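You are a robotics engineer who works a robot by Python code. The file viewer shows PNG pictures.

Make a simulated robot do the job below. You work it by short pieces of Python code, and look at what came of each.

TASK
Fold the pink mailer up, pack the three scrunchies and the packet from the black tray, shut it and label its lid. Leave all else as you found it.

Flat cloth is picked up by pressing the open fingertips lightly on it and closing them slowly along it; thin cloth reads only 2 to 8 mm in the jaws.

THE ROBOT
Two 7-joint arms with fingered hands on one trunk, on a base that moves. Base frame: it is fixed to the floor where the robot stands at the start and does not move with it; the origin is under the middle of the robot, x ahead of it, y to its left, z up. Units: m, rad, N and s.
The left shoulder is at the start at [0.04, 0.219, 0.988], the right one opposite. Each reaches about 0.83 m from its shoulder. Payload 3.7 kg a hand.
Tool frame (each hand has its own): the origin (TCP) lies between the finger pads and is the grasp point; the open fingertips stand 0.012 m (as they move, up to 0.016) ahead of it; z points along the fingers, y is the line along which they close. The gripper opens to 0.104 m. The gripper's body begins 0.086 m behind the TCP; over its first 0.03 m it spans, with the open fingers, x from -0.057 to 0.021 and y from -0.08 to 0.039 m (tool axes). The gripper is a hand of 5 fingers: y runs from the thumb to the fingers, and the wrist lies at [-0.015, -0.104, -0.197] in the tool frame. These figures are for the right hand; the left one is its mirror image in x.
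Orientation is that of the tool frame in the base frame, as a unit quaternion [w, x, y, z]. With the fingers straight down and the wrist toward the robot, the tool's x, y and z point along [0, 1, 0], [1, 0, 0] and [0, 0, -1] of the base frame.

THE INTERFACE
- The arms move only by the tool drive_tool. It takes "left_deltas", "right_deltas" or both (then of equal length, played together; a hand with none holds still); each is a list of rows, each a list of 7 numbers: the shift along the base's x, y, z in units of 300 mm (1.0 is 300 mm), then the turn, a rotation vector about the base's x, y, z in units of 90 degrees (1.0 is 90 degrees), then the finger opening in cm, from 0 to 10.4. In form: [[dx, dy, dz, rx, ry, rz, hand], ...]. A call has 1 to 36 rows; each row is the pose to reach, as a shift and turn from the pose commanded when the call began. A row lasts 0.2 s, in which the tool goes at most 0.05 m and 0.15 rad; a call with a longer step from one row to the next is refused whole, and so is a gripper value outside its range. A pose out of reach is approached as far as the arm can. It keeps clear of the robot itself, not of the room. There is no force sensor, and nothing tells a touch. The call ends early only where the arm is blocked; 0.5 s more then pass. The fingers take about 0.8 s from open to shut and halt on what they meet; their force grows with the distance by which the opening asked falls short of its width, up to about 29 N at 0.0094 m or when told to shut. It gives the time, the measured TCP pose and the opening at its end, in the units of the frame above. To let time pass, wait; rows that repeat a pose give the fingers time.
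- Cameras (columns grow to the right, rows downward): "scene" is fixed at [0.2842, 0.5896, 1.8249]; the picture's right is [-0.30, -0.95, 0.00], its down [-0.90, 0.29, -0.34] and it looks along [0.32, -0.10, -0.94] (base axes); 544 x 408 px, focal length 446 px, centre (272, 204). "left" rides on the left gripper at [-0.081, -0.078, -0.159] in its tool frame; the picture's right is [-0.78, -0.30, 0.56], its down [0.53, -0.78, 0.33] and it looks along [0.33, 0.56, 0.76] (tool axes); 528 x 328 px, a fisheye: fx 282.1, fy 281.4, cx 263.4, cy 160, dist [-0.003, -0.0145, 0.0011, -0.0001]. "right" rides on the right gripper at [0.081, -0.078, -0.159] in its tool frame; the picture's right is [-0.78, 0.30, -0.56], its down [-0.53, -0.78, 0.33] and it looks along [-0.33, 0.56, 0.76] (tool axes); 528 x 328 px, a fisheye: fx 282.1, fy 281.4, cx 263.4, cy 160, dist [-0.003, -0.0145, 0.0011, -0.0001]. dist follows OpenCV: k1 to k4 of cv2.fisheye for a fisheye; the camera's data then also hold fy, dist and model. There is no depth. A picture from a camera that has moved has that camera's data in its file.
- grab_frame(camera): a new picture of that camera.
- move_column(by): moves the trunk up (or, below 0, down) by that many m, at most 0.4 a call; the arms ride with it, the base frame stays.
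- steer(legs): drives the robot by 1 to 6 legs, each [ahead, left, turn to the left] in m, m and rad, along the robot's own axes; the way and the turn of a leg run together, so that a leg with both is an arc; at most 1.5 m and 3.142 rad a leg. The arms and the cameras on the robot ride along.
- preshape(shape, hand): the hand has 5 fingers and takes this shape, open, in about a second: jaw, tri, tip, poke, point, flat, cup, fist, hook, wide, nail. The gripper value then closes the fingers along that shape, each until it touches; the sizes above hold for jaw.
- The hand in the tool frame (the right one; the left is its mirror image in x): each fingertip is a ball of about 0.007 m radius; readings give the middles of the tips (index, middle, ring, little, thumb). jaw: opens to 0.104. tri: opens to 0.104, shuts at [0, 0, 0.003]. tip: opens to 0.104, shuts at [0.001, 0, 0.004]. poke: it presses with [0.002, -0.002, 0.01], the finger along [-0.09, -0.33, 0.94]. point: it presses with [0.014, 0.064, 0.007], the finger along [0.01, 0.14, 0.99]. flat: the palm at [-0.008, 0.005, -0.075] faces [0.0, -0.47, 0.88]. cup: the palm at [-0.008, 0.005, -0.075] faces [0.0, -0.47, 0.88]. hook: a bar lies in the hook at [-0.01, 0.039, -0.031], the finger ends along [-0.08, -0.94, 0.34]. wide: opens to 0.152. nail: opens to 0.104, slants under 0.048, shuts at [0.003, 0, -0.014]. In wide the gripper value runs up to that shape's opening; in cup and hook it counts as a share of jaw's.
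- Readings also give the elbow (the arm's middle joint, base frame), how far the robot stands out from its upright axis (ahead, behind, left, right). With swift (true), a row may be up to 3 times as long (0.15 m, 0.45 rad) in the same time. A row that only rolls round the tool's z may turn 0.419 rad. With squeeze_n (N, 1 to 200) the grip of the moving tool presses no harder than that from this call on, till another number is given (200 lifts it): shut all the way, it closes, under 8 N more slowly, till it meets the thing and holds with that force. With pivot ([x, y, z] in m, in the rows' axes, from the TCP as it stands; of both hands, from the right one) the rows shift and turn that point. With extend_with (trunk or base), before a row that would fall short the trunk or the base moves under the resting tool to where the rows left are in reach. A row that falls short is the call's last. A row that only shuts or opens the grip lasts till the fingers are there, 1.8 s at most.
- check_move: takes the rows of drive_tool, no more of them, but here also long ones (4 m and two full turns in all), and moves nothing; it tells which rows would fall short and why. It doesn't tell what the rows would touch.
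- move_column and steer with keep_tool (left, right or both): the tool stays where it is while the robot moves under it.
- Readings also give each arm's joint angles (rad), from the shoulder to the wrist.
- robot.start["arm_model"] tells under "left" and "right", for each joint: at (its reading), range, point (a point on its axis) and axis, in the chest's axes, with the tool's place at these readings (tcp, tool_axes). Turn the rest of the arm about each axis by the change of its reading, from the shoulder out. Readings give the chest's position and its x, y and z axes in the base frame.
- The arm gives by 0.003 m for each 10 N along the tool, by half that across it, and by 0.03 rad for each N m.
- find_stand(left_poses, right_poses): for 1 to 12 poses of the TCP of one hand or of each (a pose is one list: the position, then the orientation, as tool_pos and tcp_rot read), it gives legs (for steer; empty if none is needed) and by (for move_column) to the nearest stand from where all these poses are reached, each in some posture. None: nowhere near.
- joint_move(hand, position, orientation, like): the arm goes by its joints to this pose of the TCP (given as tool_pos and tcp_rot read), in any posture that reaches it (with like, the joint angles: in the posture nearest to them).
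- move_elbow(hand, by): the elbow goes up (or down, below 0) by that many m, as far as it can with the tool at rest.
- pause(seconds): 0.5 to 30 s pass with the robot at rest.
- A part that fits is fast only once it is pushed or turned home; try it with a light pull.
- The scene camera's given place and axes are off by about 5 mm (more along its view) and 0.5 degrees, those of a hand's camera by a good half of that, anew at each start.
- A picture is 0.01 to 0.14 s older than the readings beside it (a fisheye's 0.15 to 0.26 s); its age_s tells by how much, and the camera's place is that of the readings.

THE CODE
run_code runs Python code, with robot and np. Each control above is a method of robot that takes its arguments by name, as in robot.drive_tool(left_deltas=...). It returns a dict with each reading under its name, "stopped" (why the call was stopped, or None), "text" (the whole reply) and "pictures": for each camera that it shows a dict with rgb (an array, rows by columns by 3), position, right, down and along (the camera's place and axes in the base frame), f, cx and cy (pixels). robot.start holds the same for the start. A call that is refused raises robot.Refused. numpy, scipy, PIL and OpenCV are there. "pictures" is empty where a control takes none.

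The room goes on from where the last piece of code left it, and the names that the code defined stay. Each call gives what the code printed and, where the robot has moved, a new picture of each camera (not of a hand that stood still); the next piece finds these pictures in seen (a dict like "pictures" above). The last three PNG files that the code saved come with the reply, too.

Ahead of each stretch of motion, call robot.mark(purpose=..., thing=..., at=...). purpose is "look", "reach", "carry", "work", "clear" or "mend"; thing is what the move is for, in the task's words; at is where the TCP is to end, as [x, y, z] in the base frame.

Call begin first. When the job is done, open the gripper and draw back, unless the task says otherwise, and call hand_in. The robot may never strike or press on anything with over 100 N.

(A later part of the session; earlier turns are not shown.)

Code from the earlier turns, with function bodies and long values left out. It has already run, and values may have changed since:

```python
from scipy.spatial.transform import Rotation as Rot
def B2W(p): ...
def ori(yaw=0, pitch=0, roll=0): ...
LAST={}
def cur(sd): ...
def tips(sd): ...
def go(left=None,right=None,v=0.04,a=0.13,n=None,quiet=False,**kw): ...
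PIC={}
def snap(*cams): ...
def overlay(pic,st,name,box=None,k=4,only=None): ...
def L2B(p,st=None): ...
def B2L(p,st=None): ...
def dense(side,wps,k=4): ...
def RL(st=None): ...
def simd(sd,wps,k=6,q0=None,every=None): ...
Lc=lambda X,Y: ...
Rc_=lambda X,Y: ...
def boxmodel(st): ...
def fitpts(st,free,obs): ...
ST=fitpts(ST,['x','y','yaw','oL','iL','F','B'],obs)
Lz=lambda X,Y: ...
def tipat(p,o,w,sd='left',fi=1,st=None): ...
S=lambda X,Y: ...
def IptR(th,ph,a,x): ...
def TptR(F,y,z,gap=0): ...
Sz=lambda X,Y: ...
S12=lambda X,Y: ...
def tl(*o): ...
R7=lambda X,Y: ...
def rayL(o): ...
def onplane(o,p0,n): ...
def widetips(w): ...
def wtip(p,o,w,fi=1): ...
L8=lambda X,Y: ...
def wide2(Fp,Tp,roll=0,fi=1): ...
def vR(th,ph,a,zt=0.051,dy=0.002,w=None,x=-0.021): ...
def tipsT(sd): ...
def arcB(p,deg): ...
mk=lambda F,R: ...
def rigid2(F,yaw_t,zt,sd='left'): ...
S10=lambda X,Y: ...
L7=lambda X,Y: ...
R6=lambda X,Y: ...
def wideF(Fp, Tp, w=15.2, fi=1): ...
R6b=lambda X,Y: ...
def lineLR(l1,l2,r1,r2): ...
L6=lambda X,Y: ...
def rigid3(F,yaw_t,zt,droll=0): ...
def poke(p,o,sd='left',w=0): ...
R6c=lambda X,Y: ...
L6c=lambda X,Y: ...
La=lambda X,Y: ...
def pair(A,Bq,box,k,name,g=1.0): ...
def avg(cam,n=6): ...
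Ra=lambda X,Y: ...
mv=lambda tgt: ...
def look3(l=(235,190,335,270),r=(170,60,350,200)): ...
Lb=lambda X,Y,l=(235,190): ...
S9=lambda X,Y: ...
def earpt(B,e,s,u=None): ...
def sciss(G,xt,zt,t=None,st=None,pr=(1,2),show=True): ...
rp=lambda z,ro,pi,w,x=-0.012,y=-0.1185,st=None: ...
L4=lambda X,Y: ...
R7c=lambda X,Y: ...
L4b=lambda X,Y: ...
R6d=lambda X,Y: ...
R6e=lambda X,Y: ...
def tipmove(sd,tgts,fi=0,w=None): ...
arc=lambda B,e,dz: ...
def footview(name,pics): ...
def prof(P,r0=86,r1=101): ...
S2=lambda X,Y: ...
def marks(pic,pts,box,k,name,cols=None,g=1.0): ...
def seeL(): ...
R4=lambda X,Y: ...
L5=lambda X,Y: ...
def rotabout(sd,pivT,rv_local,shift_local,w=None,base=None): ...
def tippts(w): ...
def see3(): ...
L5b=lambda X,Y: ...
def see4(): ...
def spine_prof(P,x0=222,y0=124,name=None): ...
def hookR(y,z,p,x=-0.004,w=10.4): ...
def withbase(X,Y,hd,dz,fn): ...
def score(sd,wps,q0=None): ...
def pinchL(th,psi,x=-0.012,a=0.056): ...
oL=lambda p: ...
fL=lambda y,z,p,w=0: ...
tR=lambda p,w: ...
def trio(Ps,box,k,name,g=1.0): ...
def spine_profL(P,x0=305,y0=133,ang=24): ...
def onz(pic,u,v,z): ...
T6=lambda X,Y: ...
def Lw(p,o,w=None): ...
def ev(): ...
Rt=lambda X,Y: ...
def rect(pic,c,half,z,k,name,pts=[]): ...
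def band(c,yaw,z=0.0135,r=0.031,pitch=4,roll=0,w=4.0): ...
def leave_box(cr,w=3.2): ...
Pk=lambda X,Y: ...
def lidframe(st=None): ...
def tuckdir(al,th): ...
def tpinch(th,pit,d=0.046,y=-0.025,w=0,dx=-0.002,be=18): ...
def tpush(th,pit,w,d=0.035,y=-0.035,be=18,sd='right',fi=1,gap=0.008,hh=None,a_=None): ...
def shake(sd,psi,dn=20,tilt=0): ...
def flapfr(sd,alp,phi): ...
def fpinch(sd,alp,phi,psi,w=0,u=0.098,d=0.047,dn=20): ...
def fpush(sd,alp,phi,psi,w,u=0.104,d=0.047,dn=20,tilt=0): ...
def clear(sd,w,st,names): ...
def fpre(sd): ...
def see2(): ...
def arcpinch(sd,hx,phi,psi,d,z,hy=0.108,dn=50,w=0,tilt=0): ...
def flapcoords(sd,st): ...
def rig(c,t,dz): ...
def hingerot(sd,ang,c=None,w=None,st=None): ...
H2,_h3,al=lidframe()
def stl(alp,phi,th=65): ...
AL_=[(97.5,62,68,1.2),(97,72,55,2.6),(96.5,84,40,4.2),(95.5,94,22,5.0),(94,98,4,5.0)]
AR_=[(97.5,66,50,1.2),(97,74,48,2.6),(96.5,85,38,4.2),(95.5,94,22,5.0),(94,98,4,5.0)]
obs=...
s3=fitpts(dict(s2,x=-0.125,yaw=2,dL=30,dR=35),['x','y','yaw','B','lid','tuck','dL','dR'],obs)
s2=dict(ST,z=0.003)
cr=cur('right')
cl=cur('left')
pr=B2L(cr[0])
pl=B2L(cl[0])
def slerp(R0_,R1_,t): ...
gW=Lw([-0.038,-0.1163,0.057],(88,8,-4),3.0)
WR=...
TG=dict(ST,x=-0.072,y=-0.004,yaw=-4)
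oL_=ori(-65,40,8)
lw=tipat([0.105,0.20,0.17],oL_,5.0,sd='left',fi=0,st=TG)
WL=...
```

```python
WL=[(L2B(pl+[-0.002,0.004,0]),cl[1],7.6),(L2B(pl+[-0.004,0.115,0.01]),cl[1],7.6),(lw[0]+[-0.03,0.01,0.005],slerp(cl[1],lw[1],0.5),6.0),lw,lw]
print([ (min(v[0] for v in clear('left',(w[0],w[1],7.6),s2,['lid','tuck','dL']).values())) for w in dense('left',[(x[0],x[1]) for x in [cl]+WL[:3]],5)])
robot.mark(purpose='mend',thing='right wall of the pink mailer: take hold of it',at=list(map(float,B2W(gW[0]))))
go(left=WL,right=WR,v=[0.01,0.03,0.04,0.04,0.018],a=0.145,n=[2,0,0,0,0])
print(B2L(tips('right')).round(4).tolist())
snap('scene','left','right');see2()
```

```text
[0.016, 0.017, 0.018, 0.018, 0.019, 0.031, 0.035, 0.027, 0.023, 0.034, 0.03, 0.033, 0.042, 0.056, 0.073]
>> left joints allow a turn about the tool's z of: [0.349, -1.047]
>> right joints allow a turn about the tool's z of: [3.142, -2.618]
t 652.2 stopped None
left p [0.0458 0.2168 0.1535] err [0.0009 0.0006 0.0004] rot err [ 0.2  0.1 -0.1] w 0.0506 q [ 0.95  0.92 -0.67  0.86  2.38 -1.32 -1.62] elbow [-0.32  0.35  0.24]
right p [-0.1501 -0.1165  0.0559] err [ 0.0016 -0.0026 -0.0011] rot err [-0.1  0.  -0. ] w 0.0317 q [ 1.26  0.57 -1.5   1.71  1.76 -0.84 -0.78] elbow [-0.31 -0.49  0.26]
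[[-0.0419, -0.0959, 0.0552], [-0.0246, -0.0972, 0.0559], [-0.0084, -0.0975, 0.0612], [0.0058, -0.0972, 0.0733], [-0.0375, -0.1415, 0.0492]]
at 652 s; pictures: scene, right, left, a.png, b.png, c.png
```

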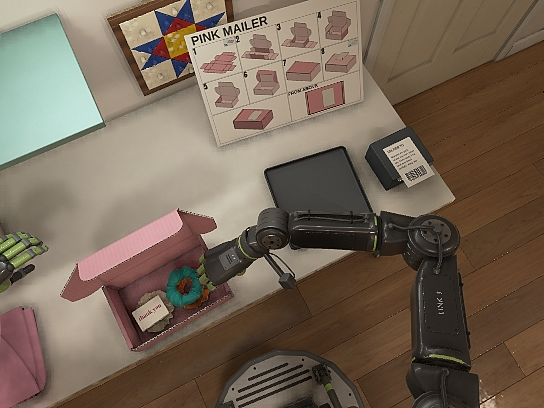

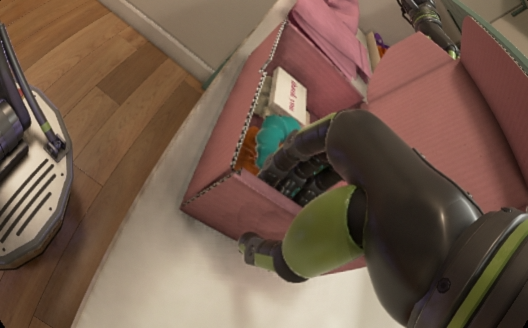

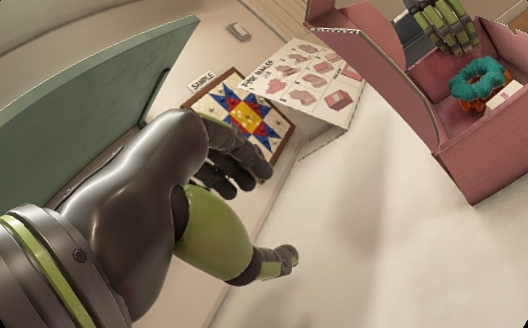

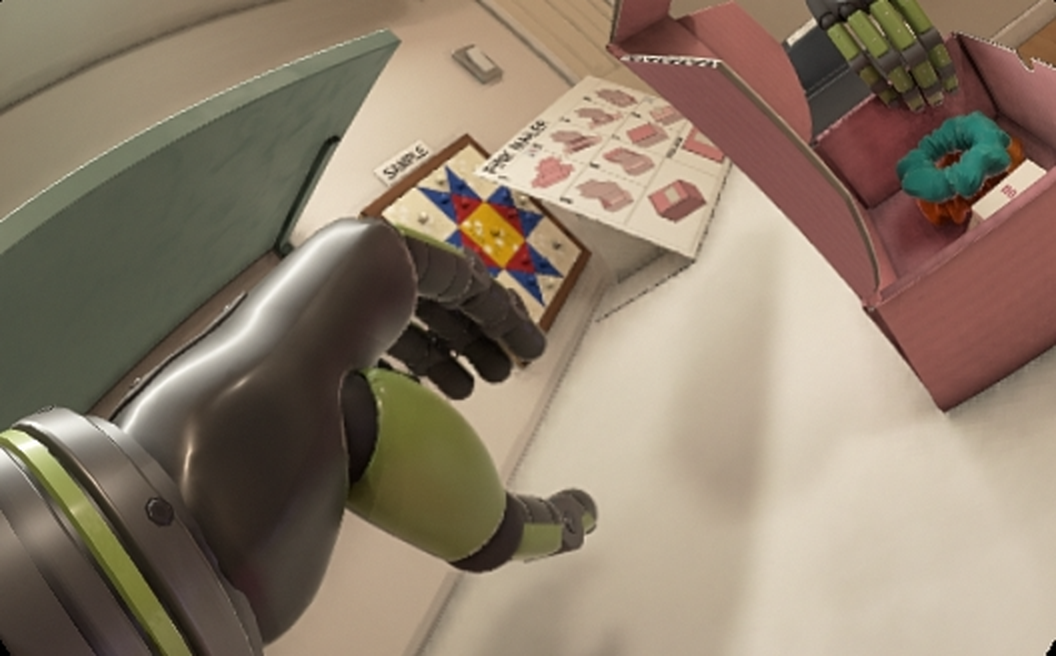

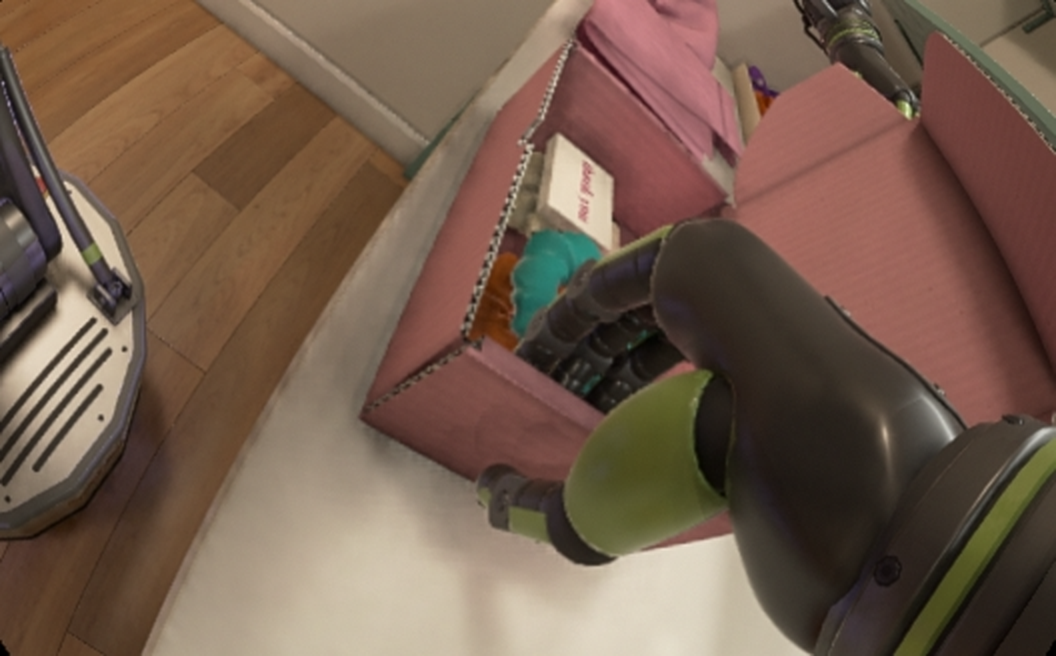

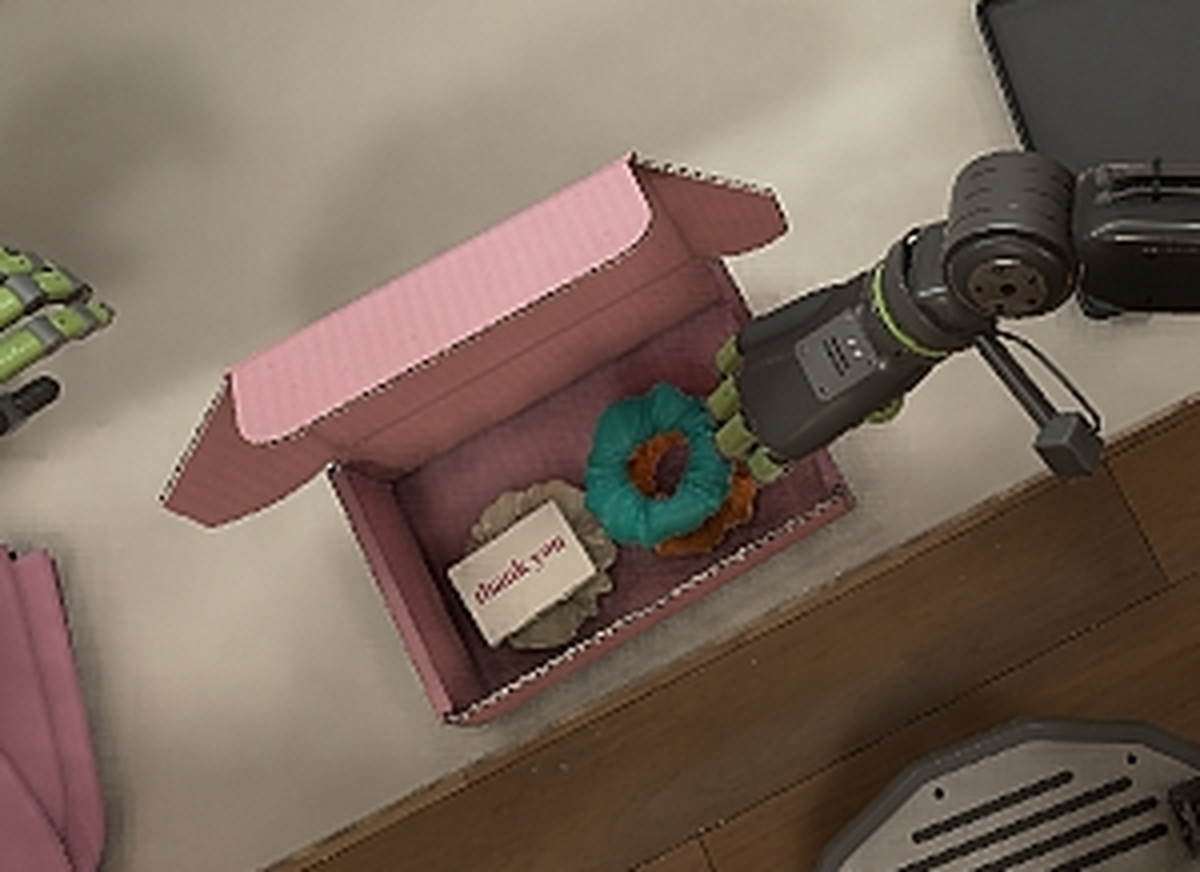

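```python
cr=cur('right')
g=(cr[0]+RL()@[0,0.001,0],cr[1],0)
go(right=[g],n=[1],squeeze_n=12,quiet=True)
go(right=[g],n=[1],quiet=True)
print(B2L(tips('right')).round(4).tolist(),LAST['right_width'])
def rehome(c,st_new,st_old=None): return (L2B(B2L(c[0],st_old),st_new),RL(st_new)@RL(st_old).T@c[1],c[2])
e=rehome(g,TG)
robot.mark(purpose='mend',thing='pink mailer: slide it back from the table edge',at=list(map(float,B2W(e[0]))))
go(right=[e],n=[6])
ST.update(x=TG['x'],y=TG['y'],yaw=TG['yaw']);s2=dict(ST,z=0.003)
print(B2L(tips('right')).round(4).tolist(),LAST['right_width'])
snap('scene','left','right');see2()
```

```text
>> right joints allow a turn about the tool's z of: [3.142, -2.618]
>> right joints allow a turn about the tool's z of: [3.142, -2.618]
[[-0.0423, -0.1079, 0.0516], [-0.0254, -0.1065, 0.0536], [-0.0106, -0.1072, 0.0581], [0.0061, -0.1047, 0.0732], [-0.0368, -0.1308, 0.0509]] 0.006
>> right joints allow a turn about the tool's z of: [3.142, -2.443]
t 655.4 stopped None
right p [-0.116  -0.1162  0.0554] err [ 0.002   0.0001 -0.0016] rot err [-0.3  0.4  0.3] w 0.0054 q [ 1.27  0.54 -1.5   1.63  1.72 -0.81 -0.69] elbow [-0.3  -0.48  0.26]
[[-0.0407, -0.1073, 0.0518], [-0.024, -0.1077, 0.0533], [-0.0078, -0.1079, 0.0581], [0.0068, -0.1046, 0.0726], [-0.0372, -0.1273, 0.0504]] 0.0054
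at 655 s; pictures: scene, right, a.png, b.png, c.png
```

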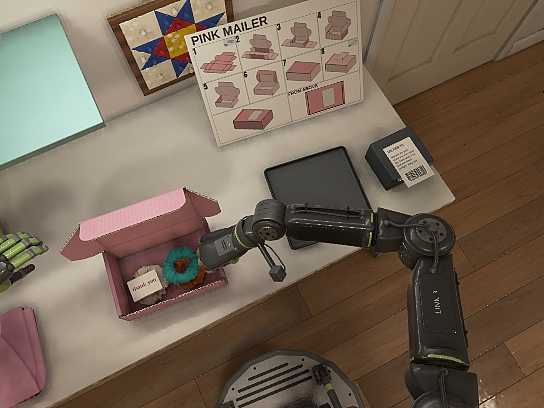

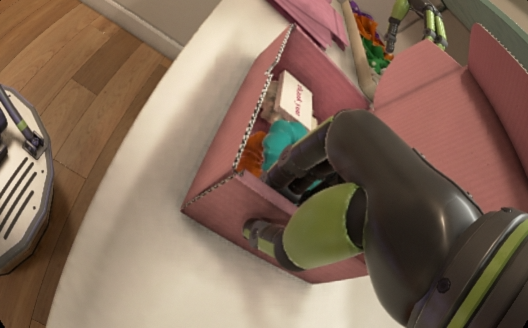

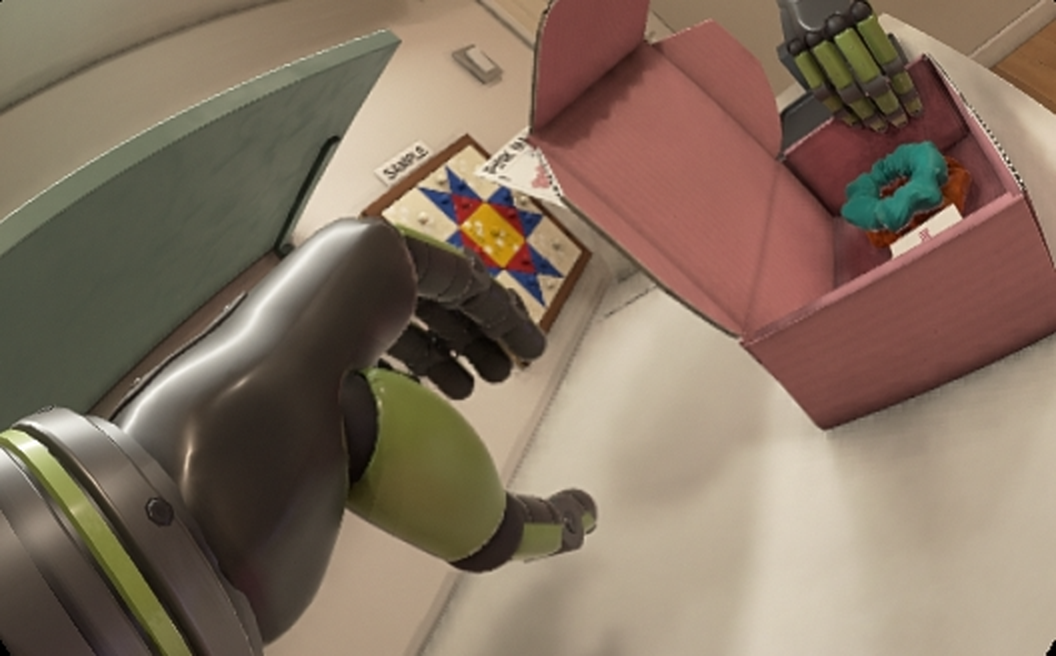

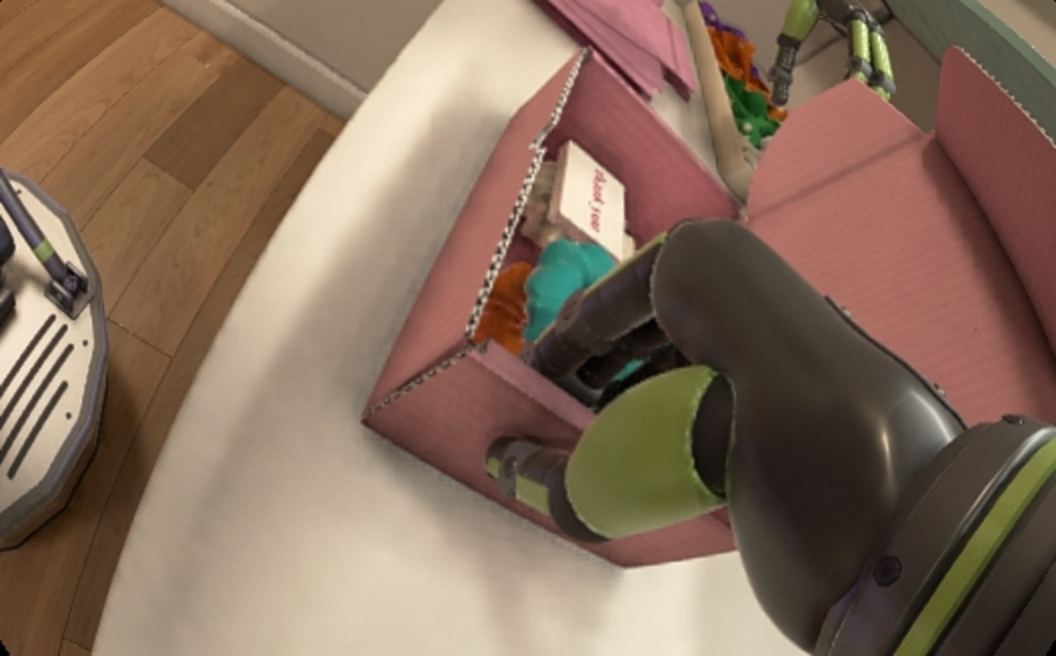

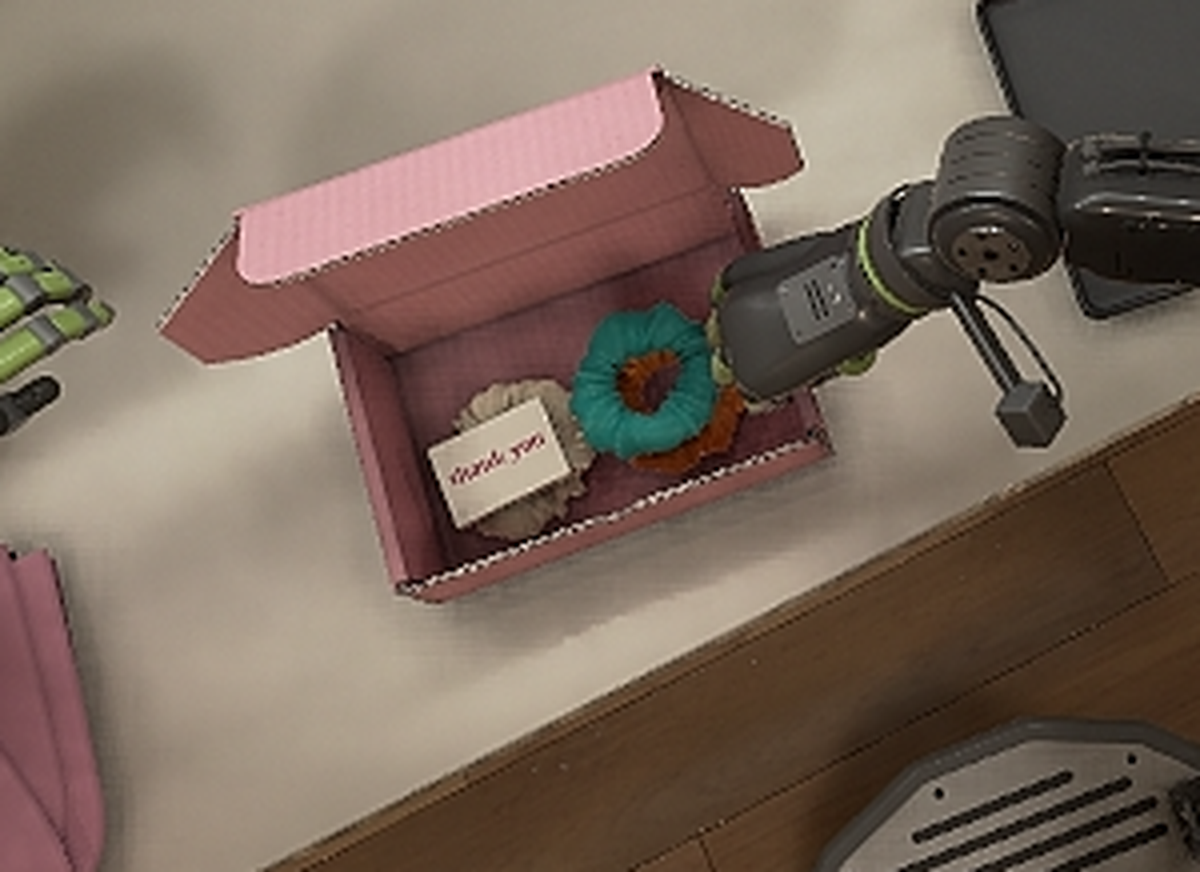

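```python
obs=[Lc(531,132)+('lid',2),Lc(645,42)+('lid',3),Lc(711,19)+('dR',4),Lc(560,195)+('dL',4),Lc(741,341)+('oL',2),Lc(824,428)+('base',2),Lc(1023,195)+('oL',3),Lc(928,55)+('oR',3),Lc(783,156)+('oR',2),
Rc_(362,420)+('base',0),Rc_(625,567)+('base',1),Rc_(587,46)+('oL',3),Rc_(855,79)+('dL',4),Rc_(935,133)+('lid',2),Rc_(953,46)+('tuck',4),
S(657,67)+('lid',3),S(236,214)+('lid',2),S(275,284)+('tuck',4),S(640,153)+('tuck',5),S(395,590)+('oL',3),S(430,602)+('base',3),S(158,333)+('dL',4),S(208,363)+('dL',3),S(792,126)+('dR',4),S(804,165)+('dR',3),S(834,452)+('base',0)]
s3=fitpts(dict(s2,dL=36,dR=40),['x','y','yaw','B','lid','tuck','dL','dR'],obs)
ST.update({k:v for k,v in s3.items() if k!='z'});s2=dict(ST,z=0.003);H2,_h3,al=lidframe();print(H2,al)
def fsweep(sd,alp,phi,yaw,pit=40,roll=8,w=5.0,u=0.092,d=0.049,gap=0.0083,fi=0):
    sg=1 if sd=='left' else -1;o,U,D,N=flapfr(sd,alp,phi)
    return tipat(o+u*U+d*D+gap*N,ori(-sg*yaw,pit,sg*roll),w,sd=sd,fi=fi)
SW=[(97,26,65,0.05),(96,45,65,0.049),(94,65,62,0.049),(94,85,56,0.049),(95,105,48,0.049),(97,120,42,0.049),(98,131,38,0.049)]
W=[fsweep('left',a,f,y,d=d) for a,f,y,d in SW]
for w,(a,f,y,d) in zip(W,SW): print(B2L(w[0]),clear('left',w,stl(a,f),['lid','tuck','dL','oL']))
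simd('left',W)
```

```text
{'x': -0.0666, 'y': -0.0071, 'yaw': -5.8213, 'B': 82.7653, 'lid': 3.4705, 'tuck': 58.6757, 'dL': 28.0409, 'dR': 37.66} res [-3.3  2.8 -2.5 -0.9 -0.4  0.4 -0.5  0.3  2.7 -0.9 -1.8 -0.5 -3.4 -0.7 -3.4 -0.2 -1.5 -1.1 -0.1 -0.7 -1.2 -2.   0.5  2.6 -1.2 -0.3 -1.5  0.2  0.3
 -0.7  0.7  0.9  1.   0.8 -1.8  0.8  1.1  0.1  1.9  0.3  3.7  0.4  0.7  0.4 -0.2  0.2  0.1  0.4  0.5  0.2  0.4  0.9]
[0.0859 0.     0.0779] 93.76420000000002
[0.0791 0.1844 0.1541] {'lid': (0.044, 0), 'tuck': (0.056, 4), 'dL': (-0.006, 2), 'oL': (0.092, 0)}
[0.0632 0.1763 0.1555] {'lid': (0.042, 7), 'tuck': (0.051, 4), 'dL': (-0.003, 2), 'oL': (0.089, 28)}
[0.0464 0.1638 0.1557] {'lid': (0.037, 7), 'tuck': (0.043, 4), 'dL': (0.0, 1), 'oL': (0.078, 28)}
[0.0364 0.1474 0.1562] {'lid': (0.032, 14), 'tuck': (0.034, 11), 'dL': (0.001, 1), 'oL': (0.066, 28)}
[0.033  0.1289 0.157 ] {'lid': (0.026, 14), 'tuck': (0.025, 11), 'dL': (0.001, 0), 'oL': (0.055, 28)}
[0.0366 0.1149 0.158 ] {'lid': (0.021, 14), 'tuck': (0.018, 18), 'dL': (0.001, 0), 'oL': (0.05, 28)}
[0.0408 0.1052 0.158 ] {'lid': (0.018, 14), 'tuck': (0.015, 18), 'dL': (0.001, 0), 'oL': (0.049, 28)}
left [0.031 0.168 0.154] [ 0.87  0.94 -0.67  1.07  2.39 -1.19 -1.56] e 0.0 elb [-0.33  0.36  0.23] wr [-0.03  0.36  0.24]
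left [0.014 0.162 0.156] [ 0.8   1.   -0.65  1.19  2.42 -1.13 -1.54] e 0.0 elb [-0.34  0.37  0.23] wr [-0.05  0.36  0.24]
left [-0.004  0.151  0.156] [ 0.69  1.08 -0.62  1.38  2.44 -0.98 -1.5 ] e 0.0 elb [-0.37  0.39  0.23] wr [-0.08  0.34  0.24]
left [-0.015  0.136  0.156] [ 0.59  1.16 -0.61  1.58  2.44 -0.74 -1.43] e 0.0 elb [-0.39  0.4   0.24] wr [-0.11  0.32  0.24]
left [-0.021  0.118  0.157] [ 0.57  1.23 -0.68  1.77  2.37 -0.45 -1.29] e 0.0 elb [-0.41  0.41  0.26] wr [-0.14  0.29  0.24]
left [-0.019  0.103  0.158] [ 0.7   1.27 -0.88  1.87  2.18 -0.22 -1.04] e 0.0 elb [-0.4   0.41  0.27] wr [-0.15  0.26  0.24]
left [-0.015  0.093  0.158] [ 1.21  1.31 -1.49  1.93  1.94  0.   -0.7 ] e 0.0002 elb [-0.39  0.42  0.31] wr [-0.16  0.24  0.24]
at 655 s; pictures: none, as the robot has not moved
```

```python
SW=[(94,20,65,40,0),(93,45,65,38,0),(92,65,62,35,3),(92,85,57,31,5),(93,105,50,27,6),(95,120,44,25,6),(96,132,40,24,6)]
W=[fsweep('left',a,f,y,pit=p,roll=r_,u=0.082,d=0.048) for a,f,y,p,r_ in SW]
for w,(a,f,*_) in zip(W,SW): print(B2L(w[0]),clear('left',w,stl(a,f,59),['lid','tuck','dL','oL']))
simd('left',W)
robot.mark(purpose='work',thing='left dust flap of the pink mailer: crease it',at=list(map(float,B2W(W[-1][0]))))
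go(left=W[:5],v=[0.025,0.012,0.012,0.012,0.012],a=0.12)
print(B2L(tips('left')).round(4).tolist())
snap('scene','left','right');see2()
```

```text
[0.0771 0.1827 0.1424] {'lid': (0.042, 0), 'tuck': (0.059, 4), 'dL': (-0.005, 3), 'oL': (0.082, 0)}
[0.056  0.1752 0.1443] {'lid': (0.041, 7), 'tuck': (0.055, 4), 'dL': (0.0, 3), 'oL': (0.08, 0)}
[0.0415 0.1639 0.1461] {'lid': (0.036, 7), 'tuck': (0.047, 4), 'dL': (0.0, 3), 'oL': (0.075, 28)}
[0.0318 0.1489 0.1486] {'lid': (0.03, 14), 'tuck': (0.036, 11), 'dL': (-0.001, 3), 'oL': (0.066, 28)}
[0.0279 0.1313 0.1516] {'lid': (0.023, 14), 'tuck': (0.024, 18), 'dL': (-0.001, 3), 'oL': (0.058, 28)}
[0.0305 0.1174 0.1539] {'lid': (0.018, 15), 'tuck': (0.019, 18), 'dL': (-0.001, 3), 'oL': (0.054, 28)}
[0.0345 0.1071 0.1546] {'lid': (0.014, 14), 'tuck': (0.016, 18), 'dL': (0.0, 3), 'oL': (0.053, 28)}
left [0.029 0.167 0.142] [ 0.9   0.91 -0.7   0.99  2.4  -1.25 -1.47] e 0.0 elb [-0.32  0.35  0.23] wr [-0.03  0.37  0.23]
left [0.007 0.161 0.144] [ 0.83  0.99 -0.69  1.16  2.4  -1.17 -1.42] e 0.0 elb [-0.34  0.37  0.23] wr [-0.05  0.36  0.24]
left [-0.009  0.152  0.146] [ 0.76  1.09 -0.69  1.38  2.37 -0.99 -1.35] e 0.0 elb [-0.36  0.39  0.24] wr [-0.07  0.34  0.25]
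left [-0.02   0.138  0.149] [ 0.74  1.18 -0.75  1.59  2.26 -0.79 -1.18] e 0.0 elb [-0.38  0.4   0.26] wr [-0.1   0.31  0.26]
left [-0.026  0.121  0.152] [ 0.83  1.24 -0.87  1.77  1.97 -0.6  -0.82] e 0.0 elb [-0.39  0.41  0.28] wr [-0.13  0.27  0.28]
left [-0.024  0.107  0.154] [ 0.91  1.24 -0.96  1.87  1.63 -0.54 -0.41] e 0.0 elb [-0.38  0.41  0.28] wr [-0.14  0.24  0.29]
left [-0.021  0.096  0.155] [ 0.93  1.21 -0.98  1.91  1.38 -0.56 -0.13] e 0.0 elb [-0.37  0.4   0.28] wr [-0.14  0.22  0.29]
>> left joints allow a turn about the tool's z of: [2.618, -0.175]
t 658.0 stopped None
left p [-0.0272  0.123   0.1516] err [-0.0016  0.0024 -0.    ] rot err [-0.2  0.3  0.2] w 0.0502 q [ 0.86  1.25 -0.9   1.78  1.96 -0.6  -0.79] elbow [-0.39  0.41  0.28]
[[0.0404, 0.1047, 0.162], [0.0532, 0.1165, 0.1629], [0.0633, 0.1279, 0.1699], [0.0728, 0.1401, 0.1823], [0.0088, 0.1566, 0.1332]]
at 658 s; pictures: scene, left, a.png, b.png, c.png
```

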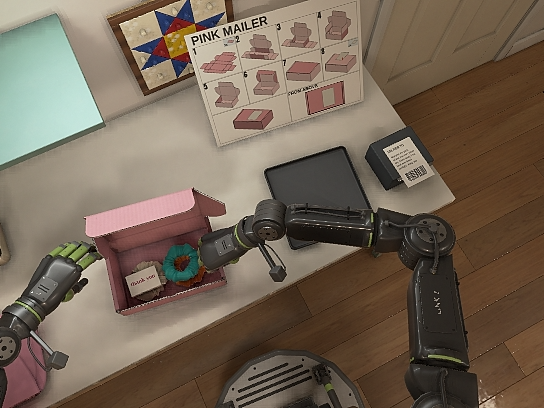

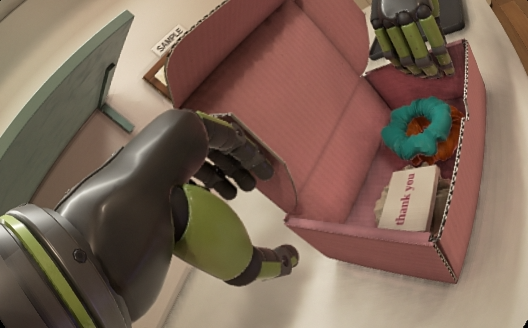

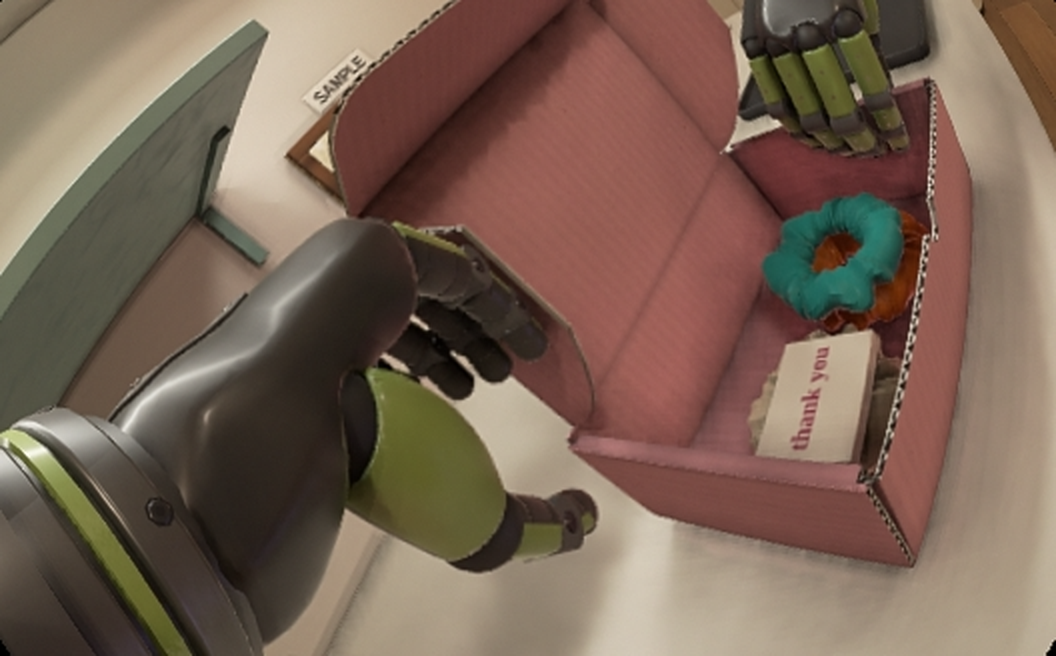

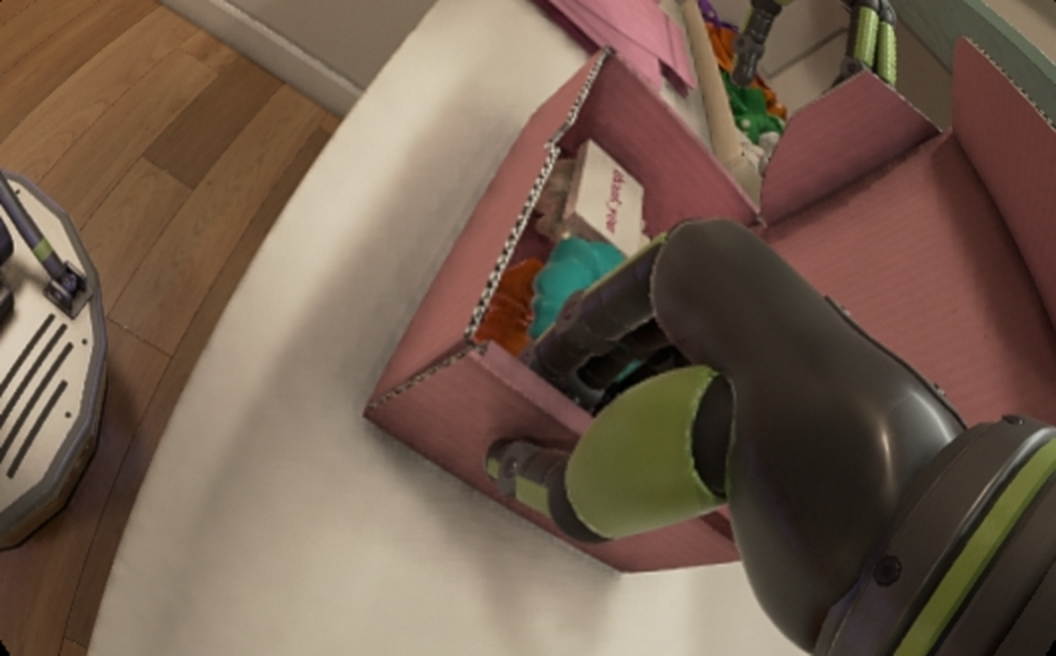

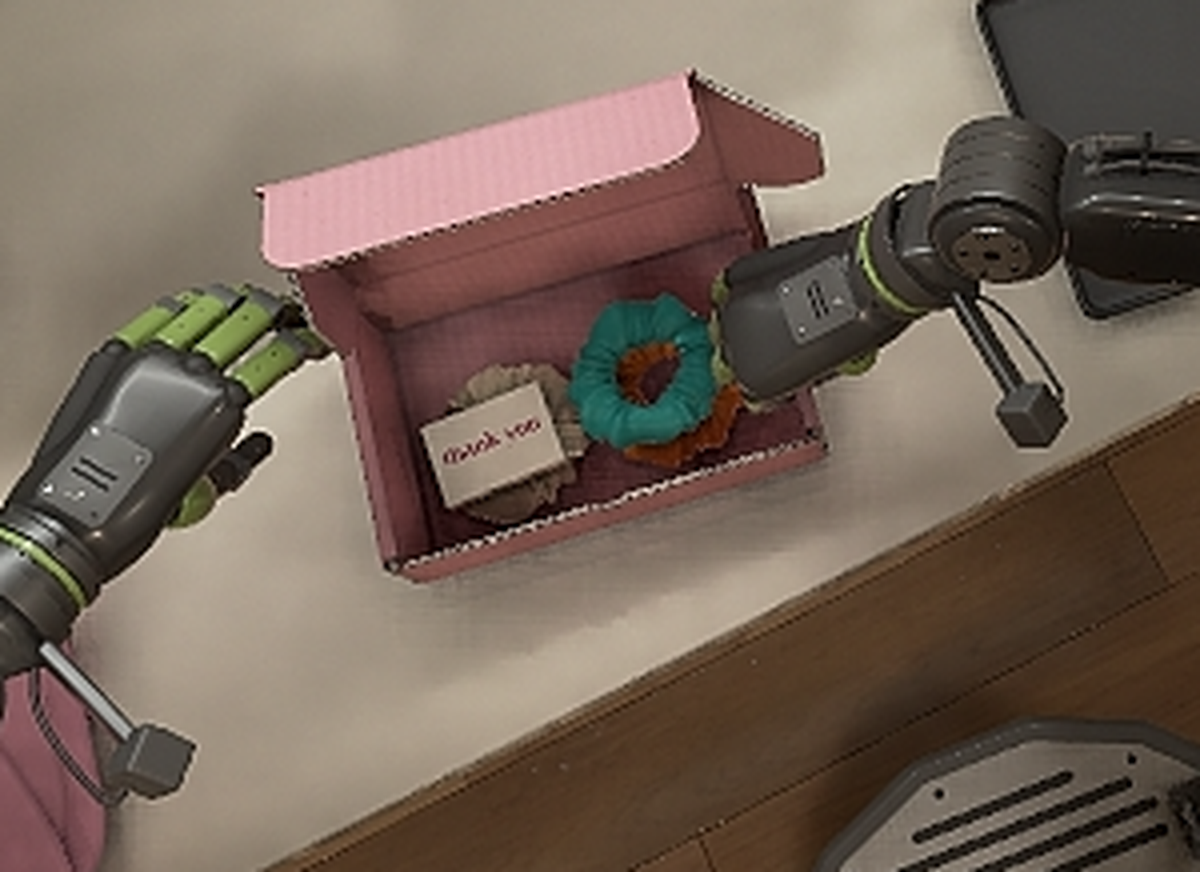

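```python
obs=[Lc(350,217)+('lid',2),Lc(459,229)+('dL',4),Lc(569,325)+('dL',3),Lc(570,442)+('oL',2),Lc(657,515)+('base',2),Lc(866,486)+('oL',3),Lc(913,566)+('base',3),Lc(930,80)+('oR',3),Lc(728,152)+('oR',2),
Rc_(365,412)+('base',0),Rc_(620,574)+('base',1),Rc_(608,46)+('oL',3),Rc_(868,69)+('dL',4),Rc_(950,130)+('lid',2),Rc_(966,38)+('tuck',4),
S(693,70)+('lid',3),S(258,190)+('lid',2),S(295,268)+('tuck',4),S(675,162)+('tuck',5),S(385,570)+('oL',3),S(415,583)+('base',3),S(820,135)+('dR',4),S(824,176)+('dR',3),S(830,450)+('base',0)]
s3=fitpts(dict(s2,dL=90,dR=38),['x','y','z','rx','ry','yaw','B','lid','tuck','dL','dR'],obs)
print(flapcoords('left',s3),B2L(tips('right')).round(4).tolist(),LAST['right_width'])
overlay(PIC['left'],s3,'a.png',(130,0,500,300),3,['lid','tuck','dL','dR','B','base','F','oL'])
```

```text
{'x': -0.0611, 'y': -0.0067, 'z': 0.0084, 'rx': 3.1268, 'ry': 0.1578, 'yaw': -7.9552, 'B': 87.597, 'lid': 0.475, 'tuck': 60.2109, 'dL': 91.9736, 'dR': 35.9411} res [-2.7  3.3  0.9 -0.8 -0.7  0.9  0.7  1.5 -0.3 -0.6  0.5 -0.5  0.2 -0.4 -0.6  0.9  1.7 -2.4  1.2 -0.   0.8 -3.9  2.5  2.2  0.3 -0.6  1.4  2.   1.9
  1.6 -0.1  1.9  0.7  3.2 -0.1  3.1  1.5  1.   1.7  0.1  3.3  1.1  0.4  0.8  0.9 -0.3 -0.3  1.6]
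[[0.0706, 0.0512, 0.007], [0.0713, 0.0384, 0.0188], [0.0779, 0.0285, 0.0306], [0.09, 0.0195, 0.0436], [0.0379, 0.0818, 0.0571]] [[-0.043, -0.1062, 0.0516], [-0.0266, -0.1071, 0.0535], [-0.011, -0.1067, 0.0578], [0.0043, -0.1021, 0.0724], [-0.0379, -0.1264, 0.0508]] 0.0057
at 658 s; pictures: a.png
```

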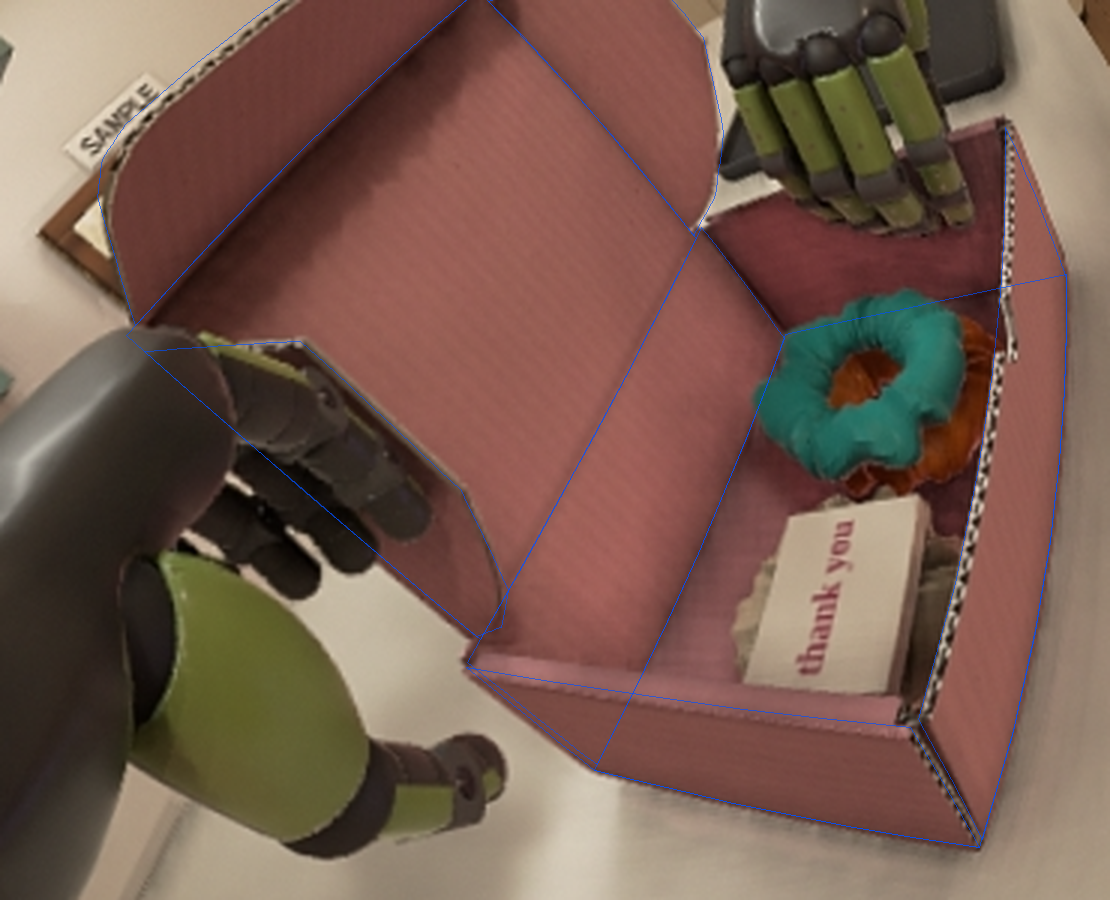

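```python
ST.update(x=-0.0615,y=-0.0065,yaw=-8,B=86.5,lid=0.5,tuck=60,dL=92,dR=36);s2=dict(ST,z=0.003);H2,_h3,al=lidframe();print(H2,al,B2L(tips('left'))[0])
SW=[(93,106,48,27,6,0.076,0.05),(94,120,43,25,6,0.073,0.05),(95,134,38,24,6,0.071,0.05)]
W=[fsweep('left',a,f,y,pit=p,roll=r_,u=u,d=d) for a,f,y,p,r_,u,d in SW]
for w,(a,f,*_) in zip(W,SW): print(B2L(w[0]),clear('left',w,stl(a,f,60),['lid','tuck','dL','oL']))
go(left=W,n=[2,2,2],a=0.12,squeeze_n=22)
print(B2L(tips('left')).round(4).tolist())
snap('scene','left','right');see2()
```

```text
[0.081  0.     0.0784] 93.00000000000001 [0.0314 0.1049 0.162 ]
[0.0199 0.1294 0.1462] {'lid': (0.025, 14), 'tuck': (0.029, 18), 'dL': (-0.001, 3), 'oL': (0.052, 28)}
[0.0213 0.1161 0.1448] {'lid': (0.02, 14), 'tuck': (0.027, 18), 'dL': (-0.001, 3), 'oL': (0.045, 28)}
[0.0258 0.1036 0.1436] {'lid': (0.016, 14), 'tuck': (0.024, 19), 'dL': (0.0, 1), 'oL': (0.042, 28)}
>> left joints allow a turn about the tool's z of: [0.0, 0.0]
t 659.7 stopped None
left p [-0.0213  0.0937  0.1416] err [ 0.0003  0.0012 -0.002 ] rot err [-0.2  0.  -0. ] w 0.05 q [ 0.97  1.21 -1.05  1.91  1.37 -0.52 -0.12] elbow [-0.37  0.4   0.28]
[[0.0458, 0.0809, 0.1508], [0.0565, 0.0936, 0.1514], [0.0642, 0.1066, 0.1585], [0.0714, 0.1202, 0.1712], [0.0036, 0.1245, 0.1247]]
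at 660 s; pictures: scene, left, a.png, b.png, c.png
```

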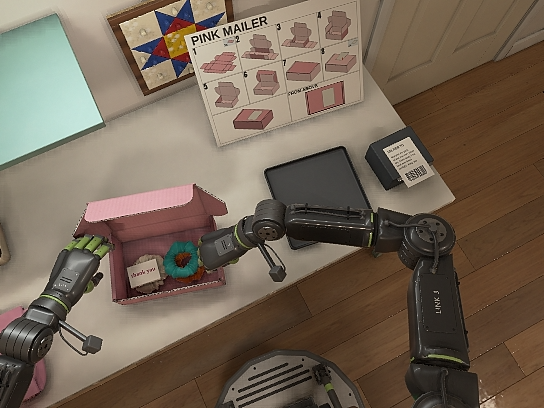

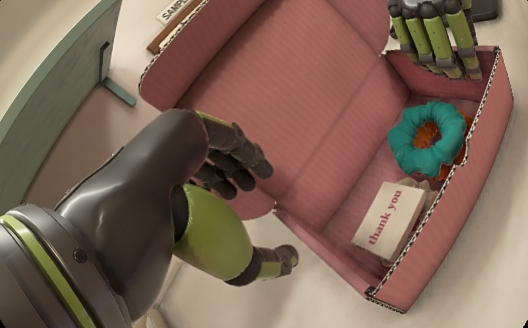

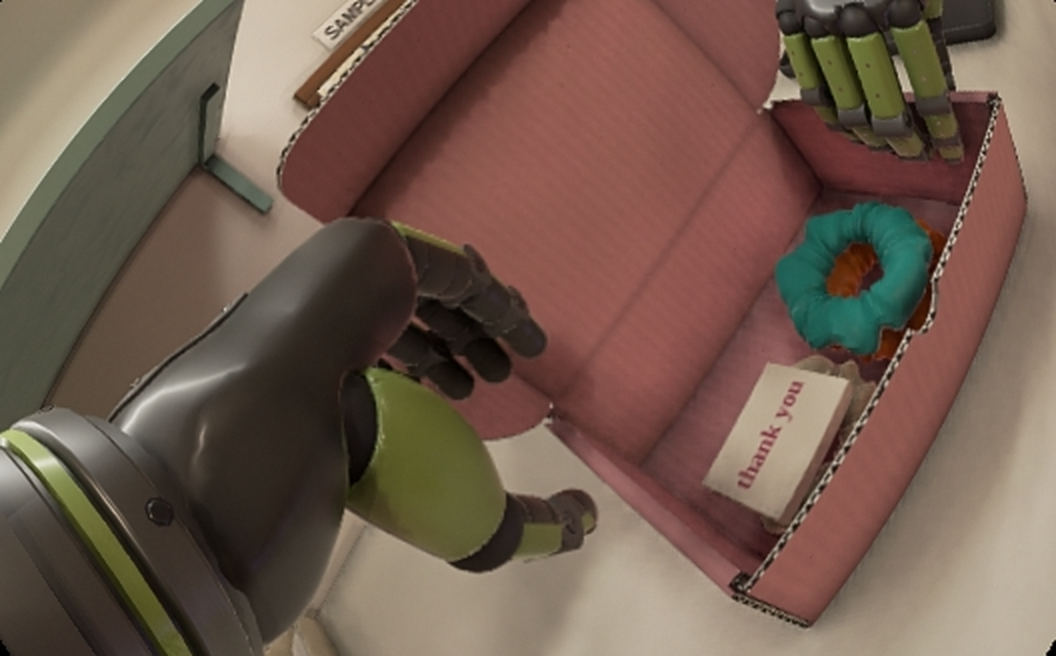

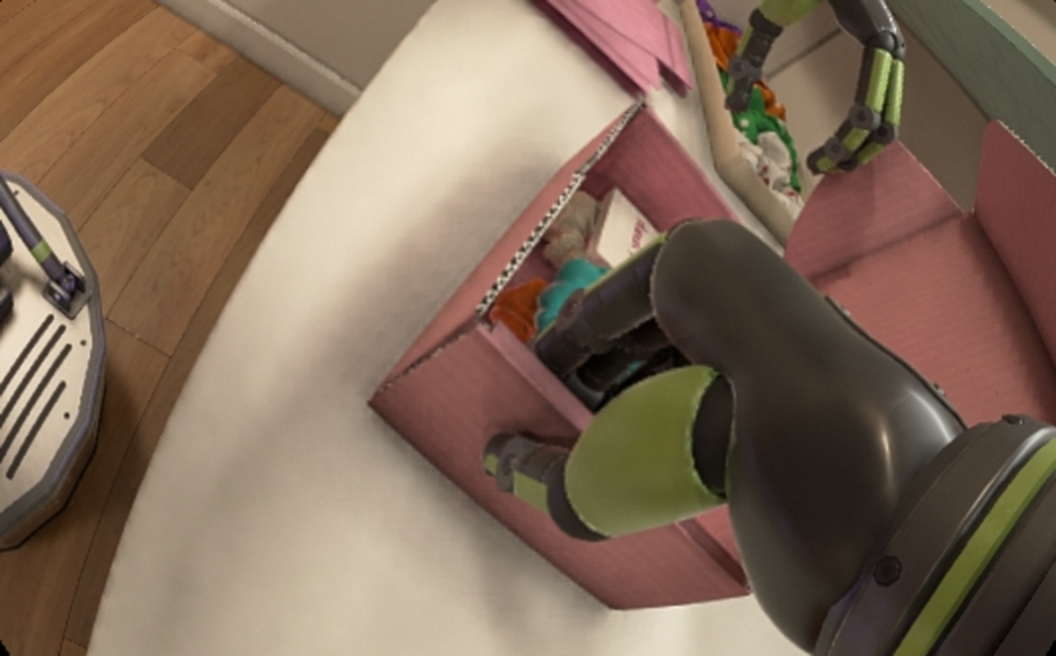

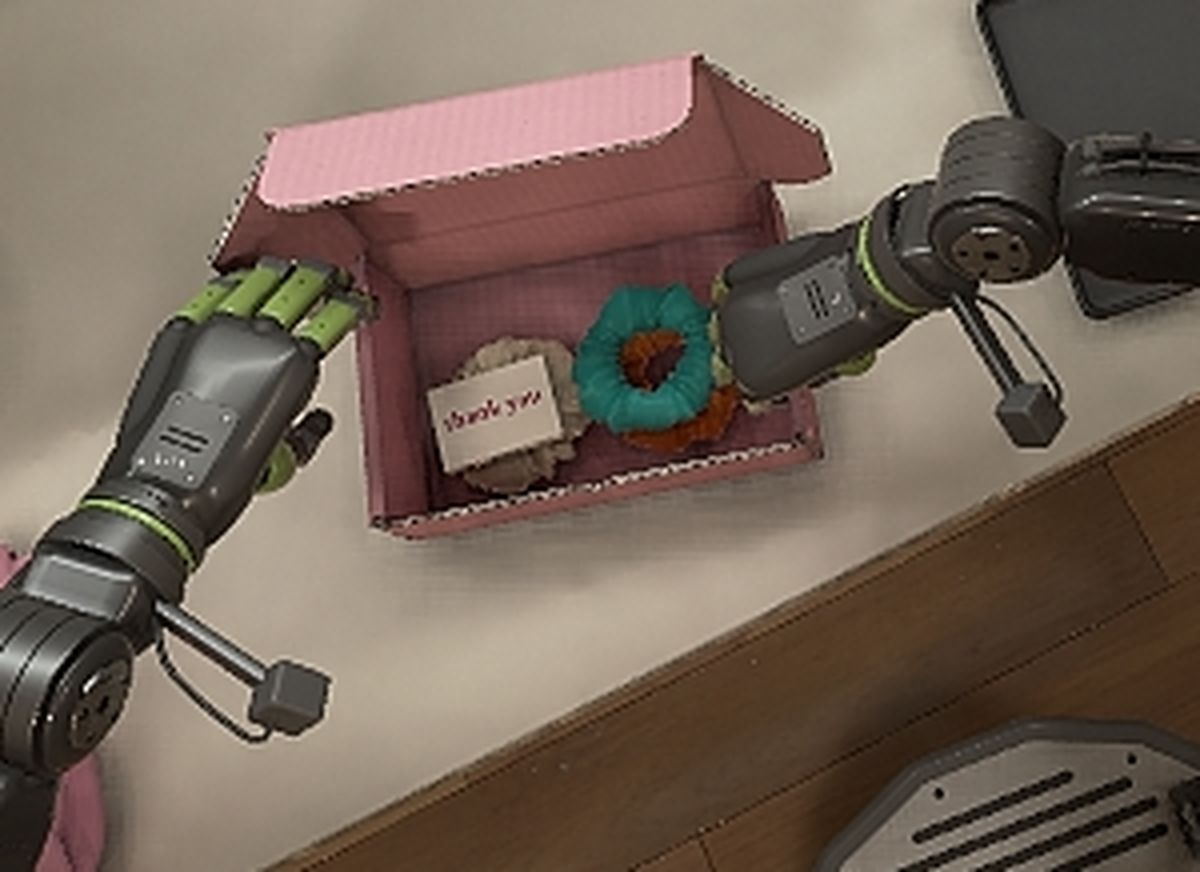

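```python
obs=[Lc(547,423)+('oL',2),Lc(735,597)+('oL',3),Lc(808,626)+('base',3),Lc(997,96)+('oR',3),Lc(1027,198)+('base',0),Lc(772,103)+('oR',2),Lc(640,465)+('base',2),
Rc_(370,404)+('base',0),Rc_(608,609)+('base',1),Rc_(643,97)+('oL',3),Rc_(899,141)+('dL',4),Rc_(972,212)+('lid',2),Rc_(997,121)+('tuck',4),Rc_(748,592)+('oR',2),
S(698,54)+('lid',3),S(268,133)+('lid',2),S(292,208)+('tuck',4),S(665,134)+('tuck',5),S(372,524)+('oL',3),S(405,540)+('base',3),S(821,128)+('dR',4),S(831,172)+('dR',3),S(823,456)+('base',0),S(212,262)+('dL',4)]
s3=fitpts(dict(s2,yaw=-15,dL=50,dR=38),['x','y','z','rx','ry','yaw','B','lid','tuck','dL','dR'],obs)
print(flapcoords('left',s3),B2L(tips('right'),s3).round(4).tolist(),LAST['right_width'],boxmodel(s3)['base'].round(3))
overlay(PIC['right'],s3,'a.png',(130,0,528,328),3,['lid','tuck','dL','B','base','F','oR'])
```

```text
{'x': -0.0443, 'y': -0.0196, 'z': 0.0027, 'rx': -0.5397, 'ry': 0.1741, 'yaw': -17.7229, 'B': 84.3751, 'lid': -0.0951, 'tuck': 61.8672, 'dL': 47.6938, 'dR': 39.6073} res [ 1.1  0.   0.4 -3.2  2.3 -0.3 -0.8 -1.   0.6  4.2  0.8  0.2 -2.9  6.9  0.  -1.6  2.7 -2.5 -0.4  2.5 -2.8 -1.  -0.4 -0.5 -2.4 -1.4  0.9 -3.5  2.4
 -1.6  3.3 -5.1 -1.1 -4.7  1.3 -0.9  0.5 -4.5  3.5 -3.9  0.9  1.1  1.4  0.5 -0.2  0.8  0.3 -5.8]
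[[0.0662, 0.0494, -0.0648], [0.0678, 0.0529, -0.0487], [0.0756, 0.0589, -0.0351], [0.0888, 0.0661, -0.0221], [0.0355, 0.1077, -0.0691]] [[-0.0464, -0.1073, 0.052], [-0.0291, -0.1038, 0.0533], [-0.0129, -0.1035, 0.0587], [0.0004, -0.0937, 0.0724], [-0.0372, -0.1243, 0.0508]] 0.0038 [[-0.154 -0.11   0.005]
 [-0.008 -0.157  0.005]
 [ 0.065  0.071  0.002]
 [-0.081  0.118  0.003]]
at 660 s; pictures: a.png
```

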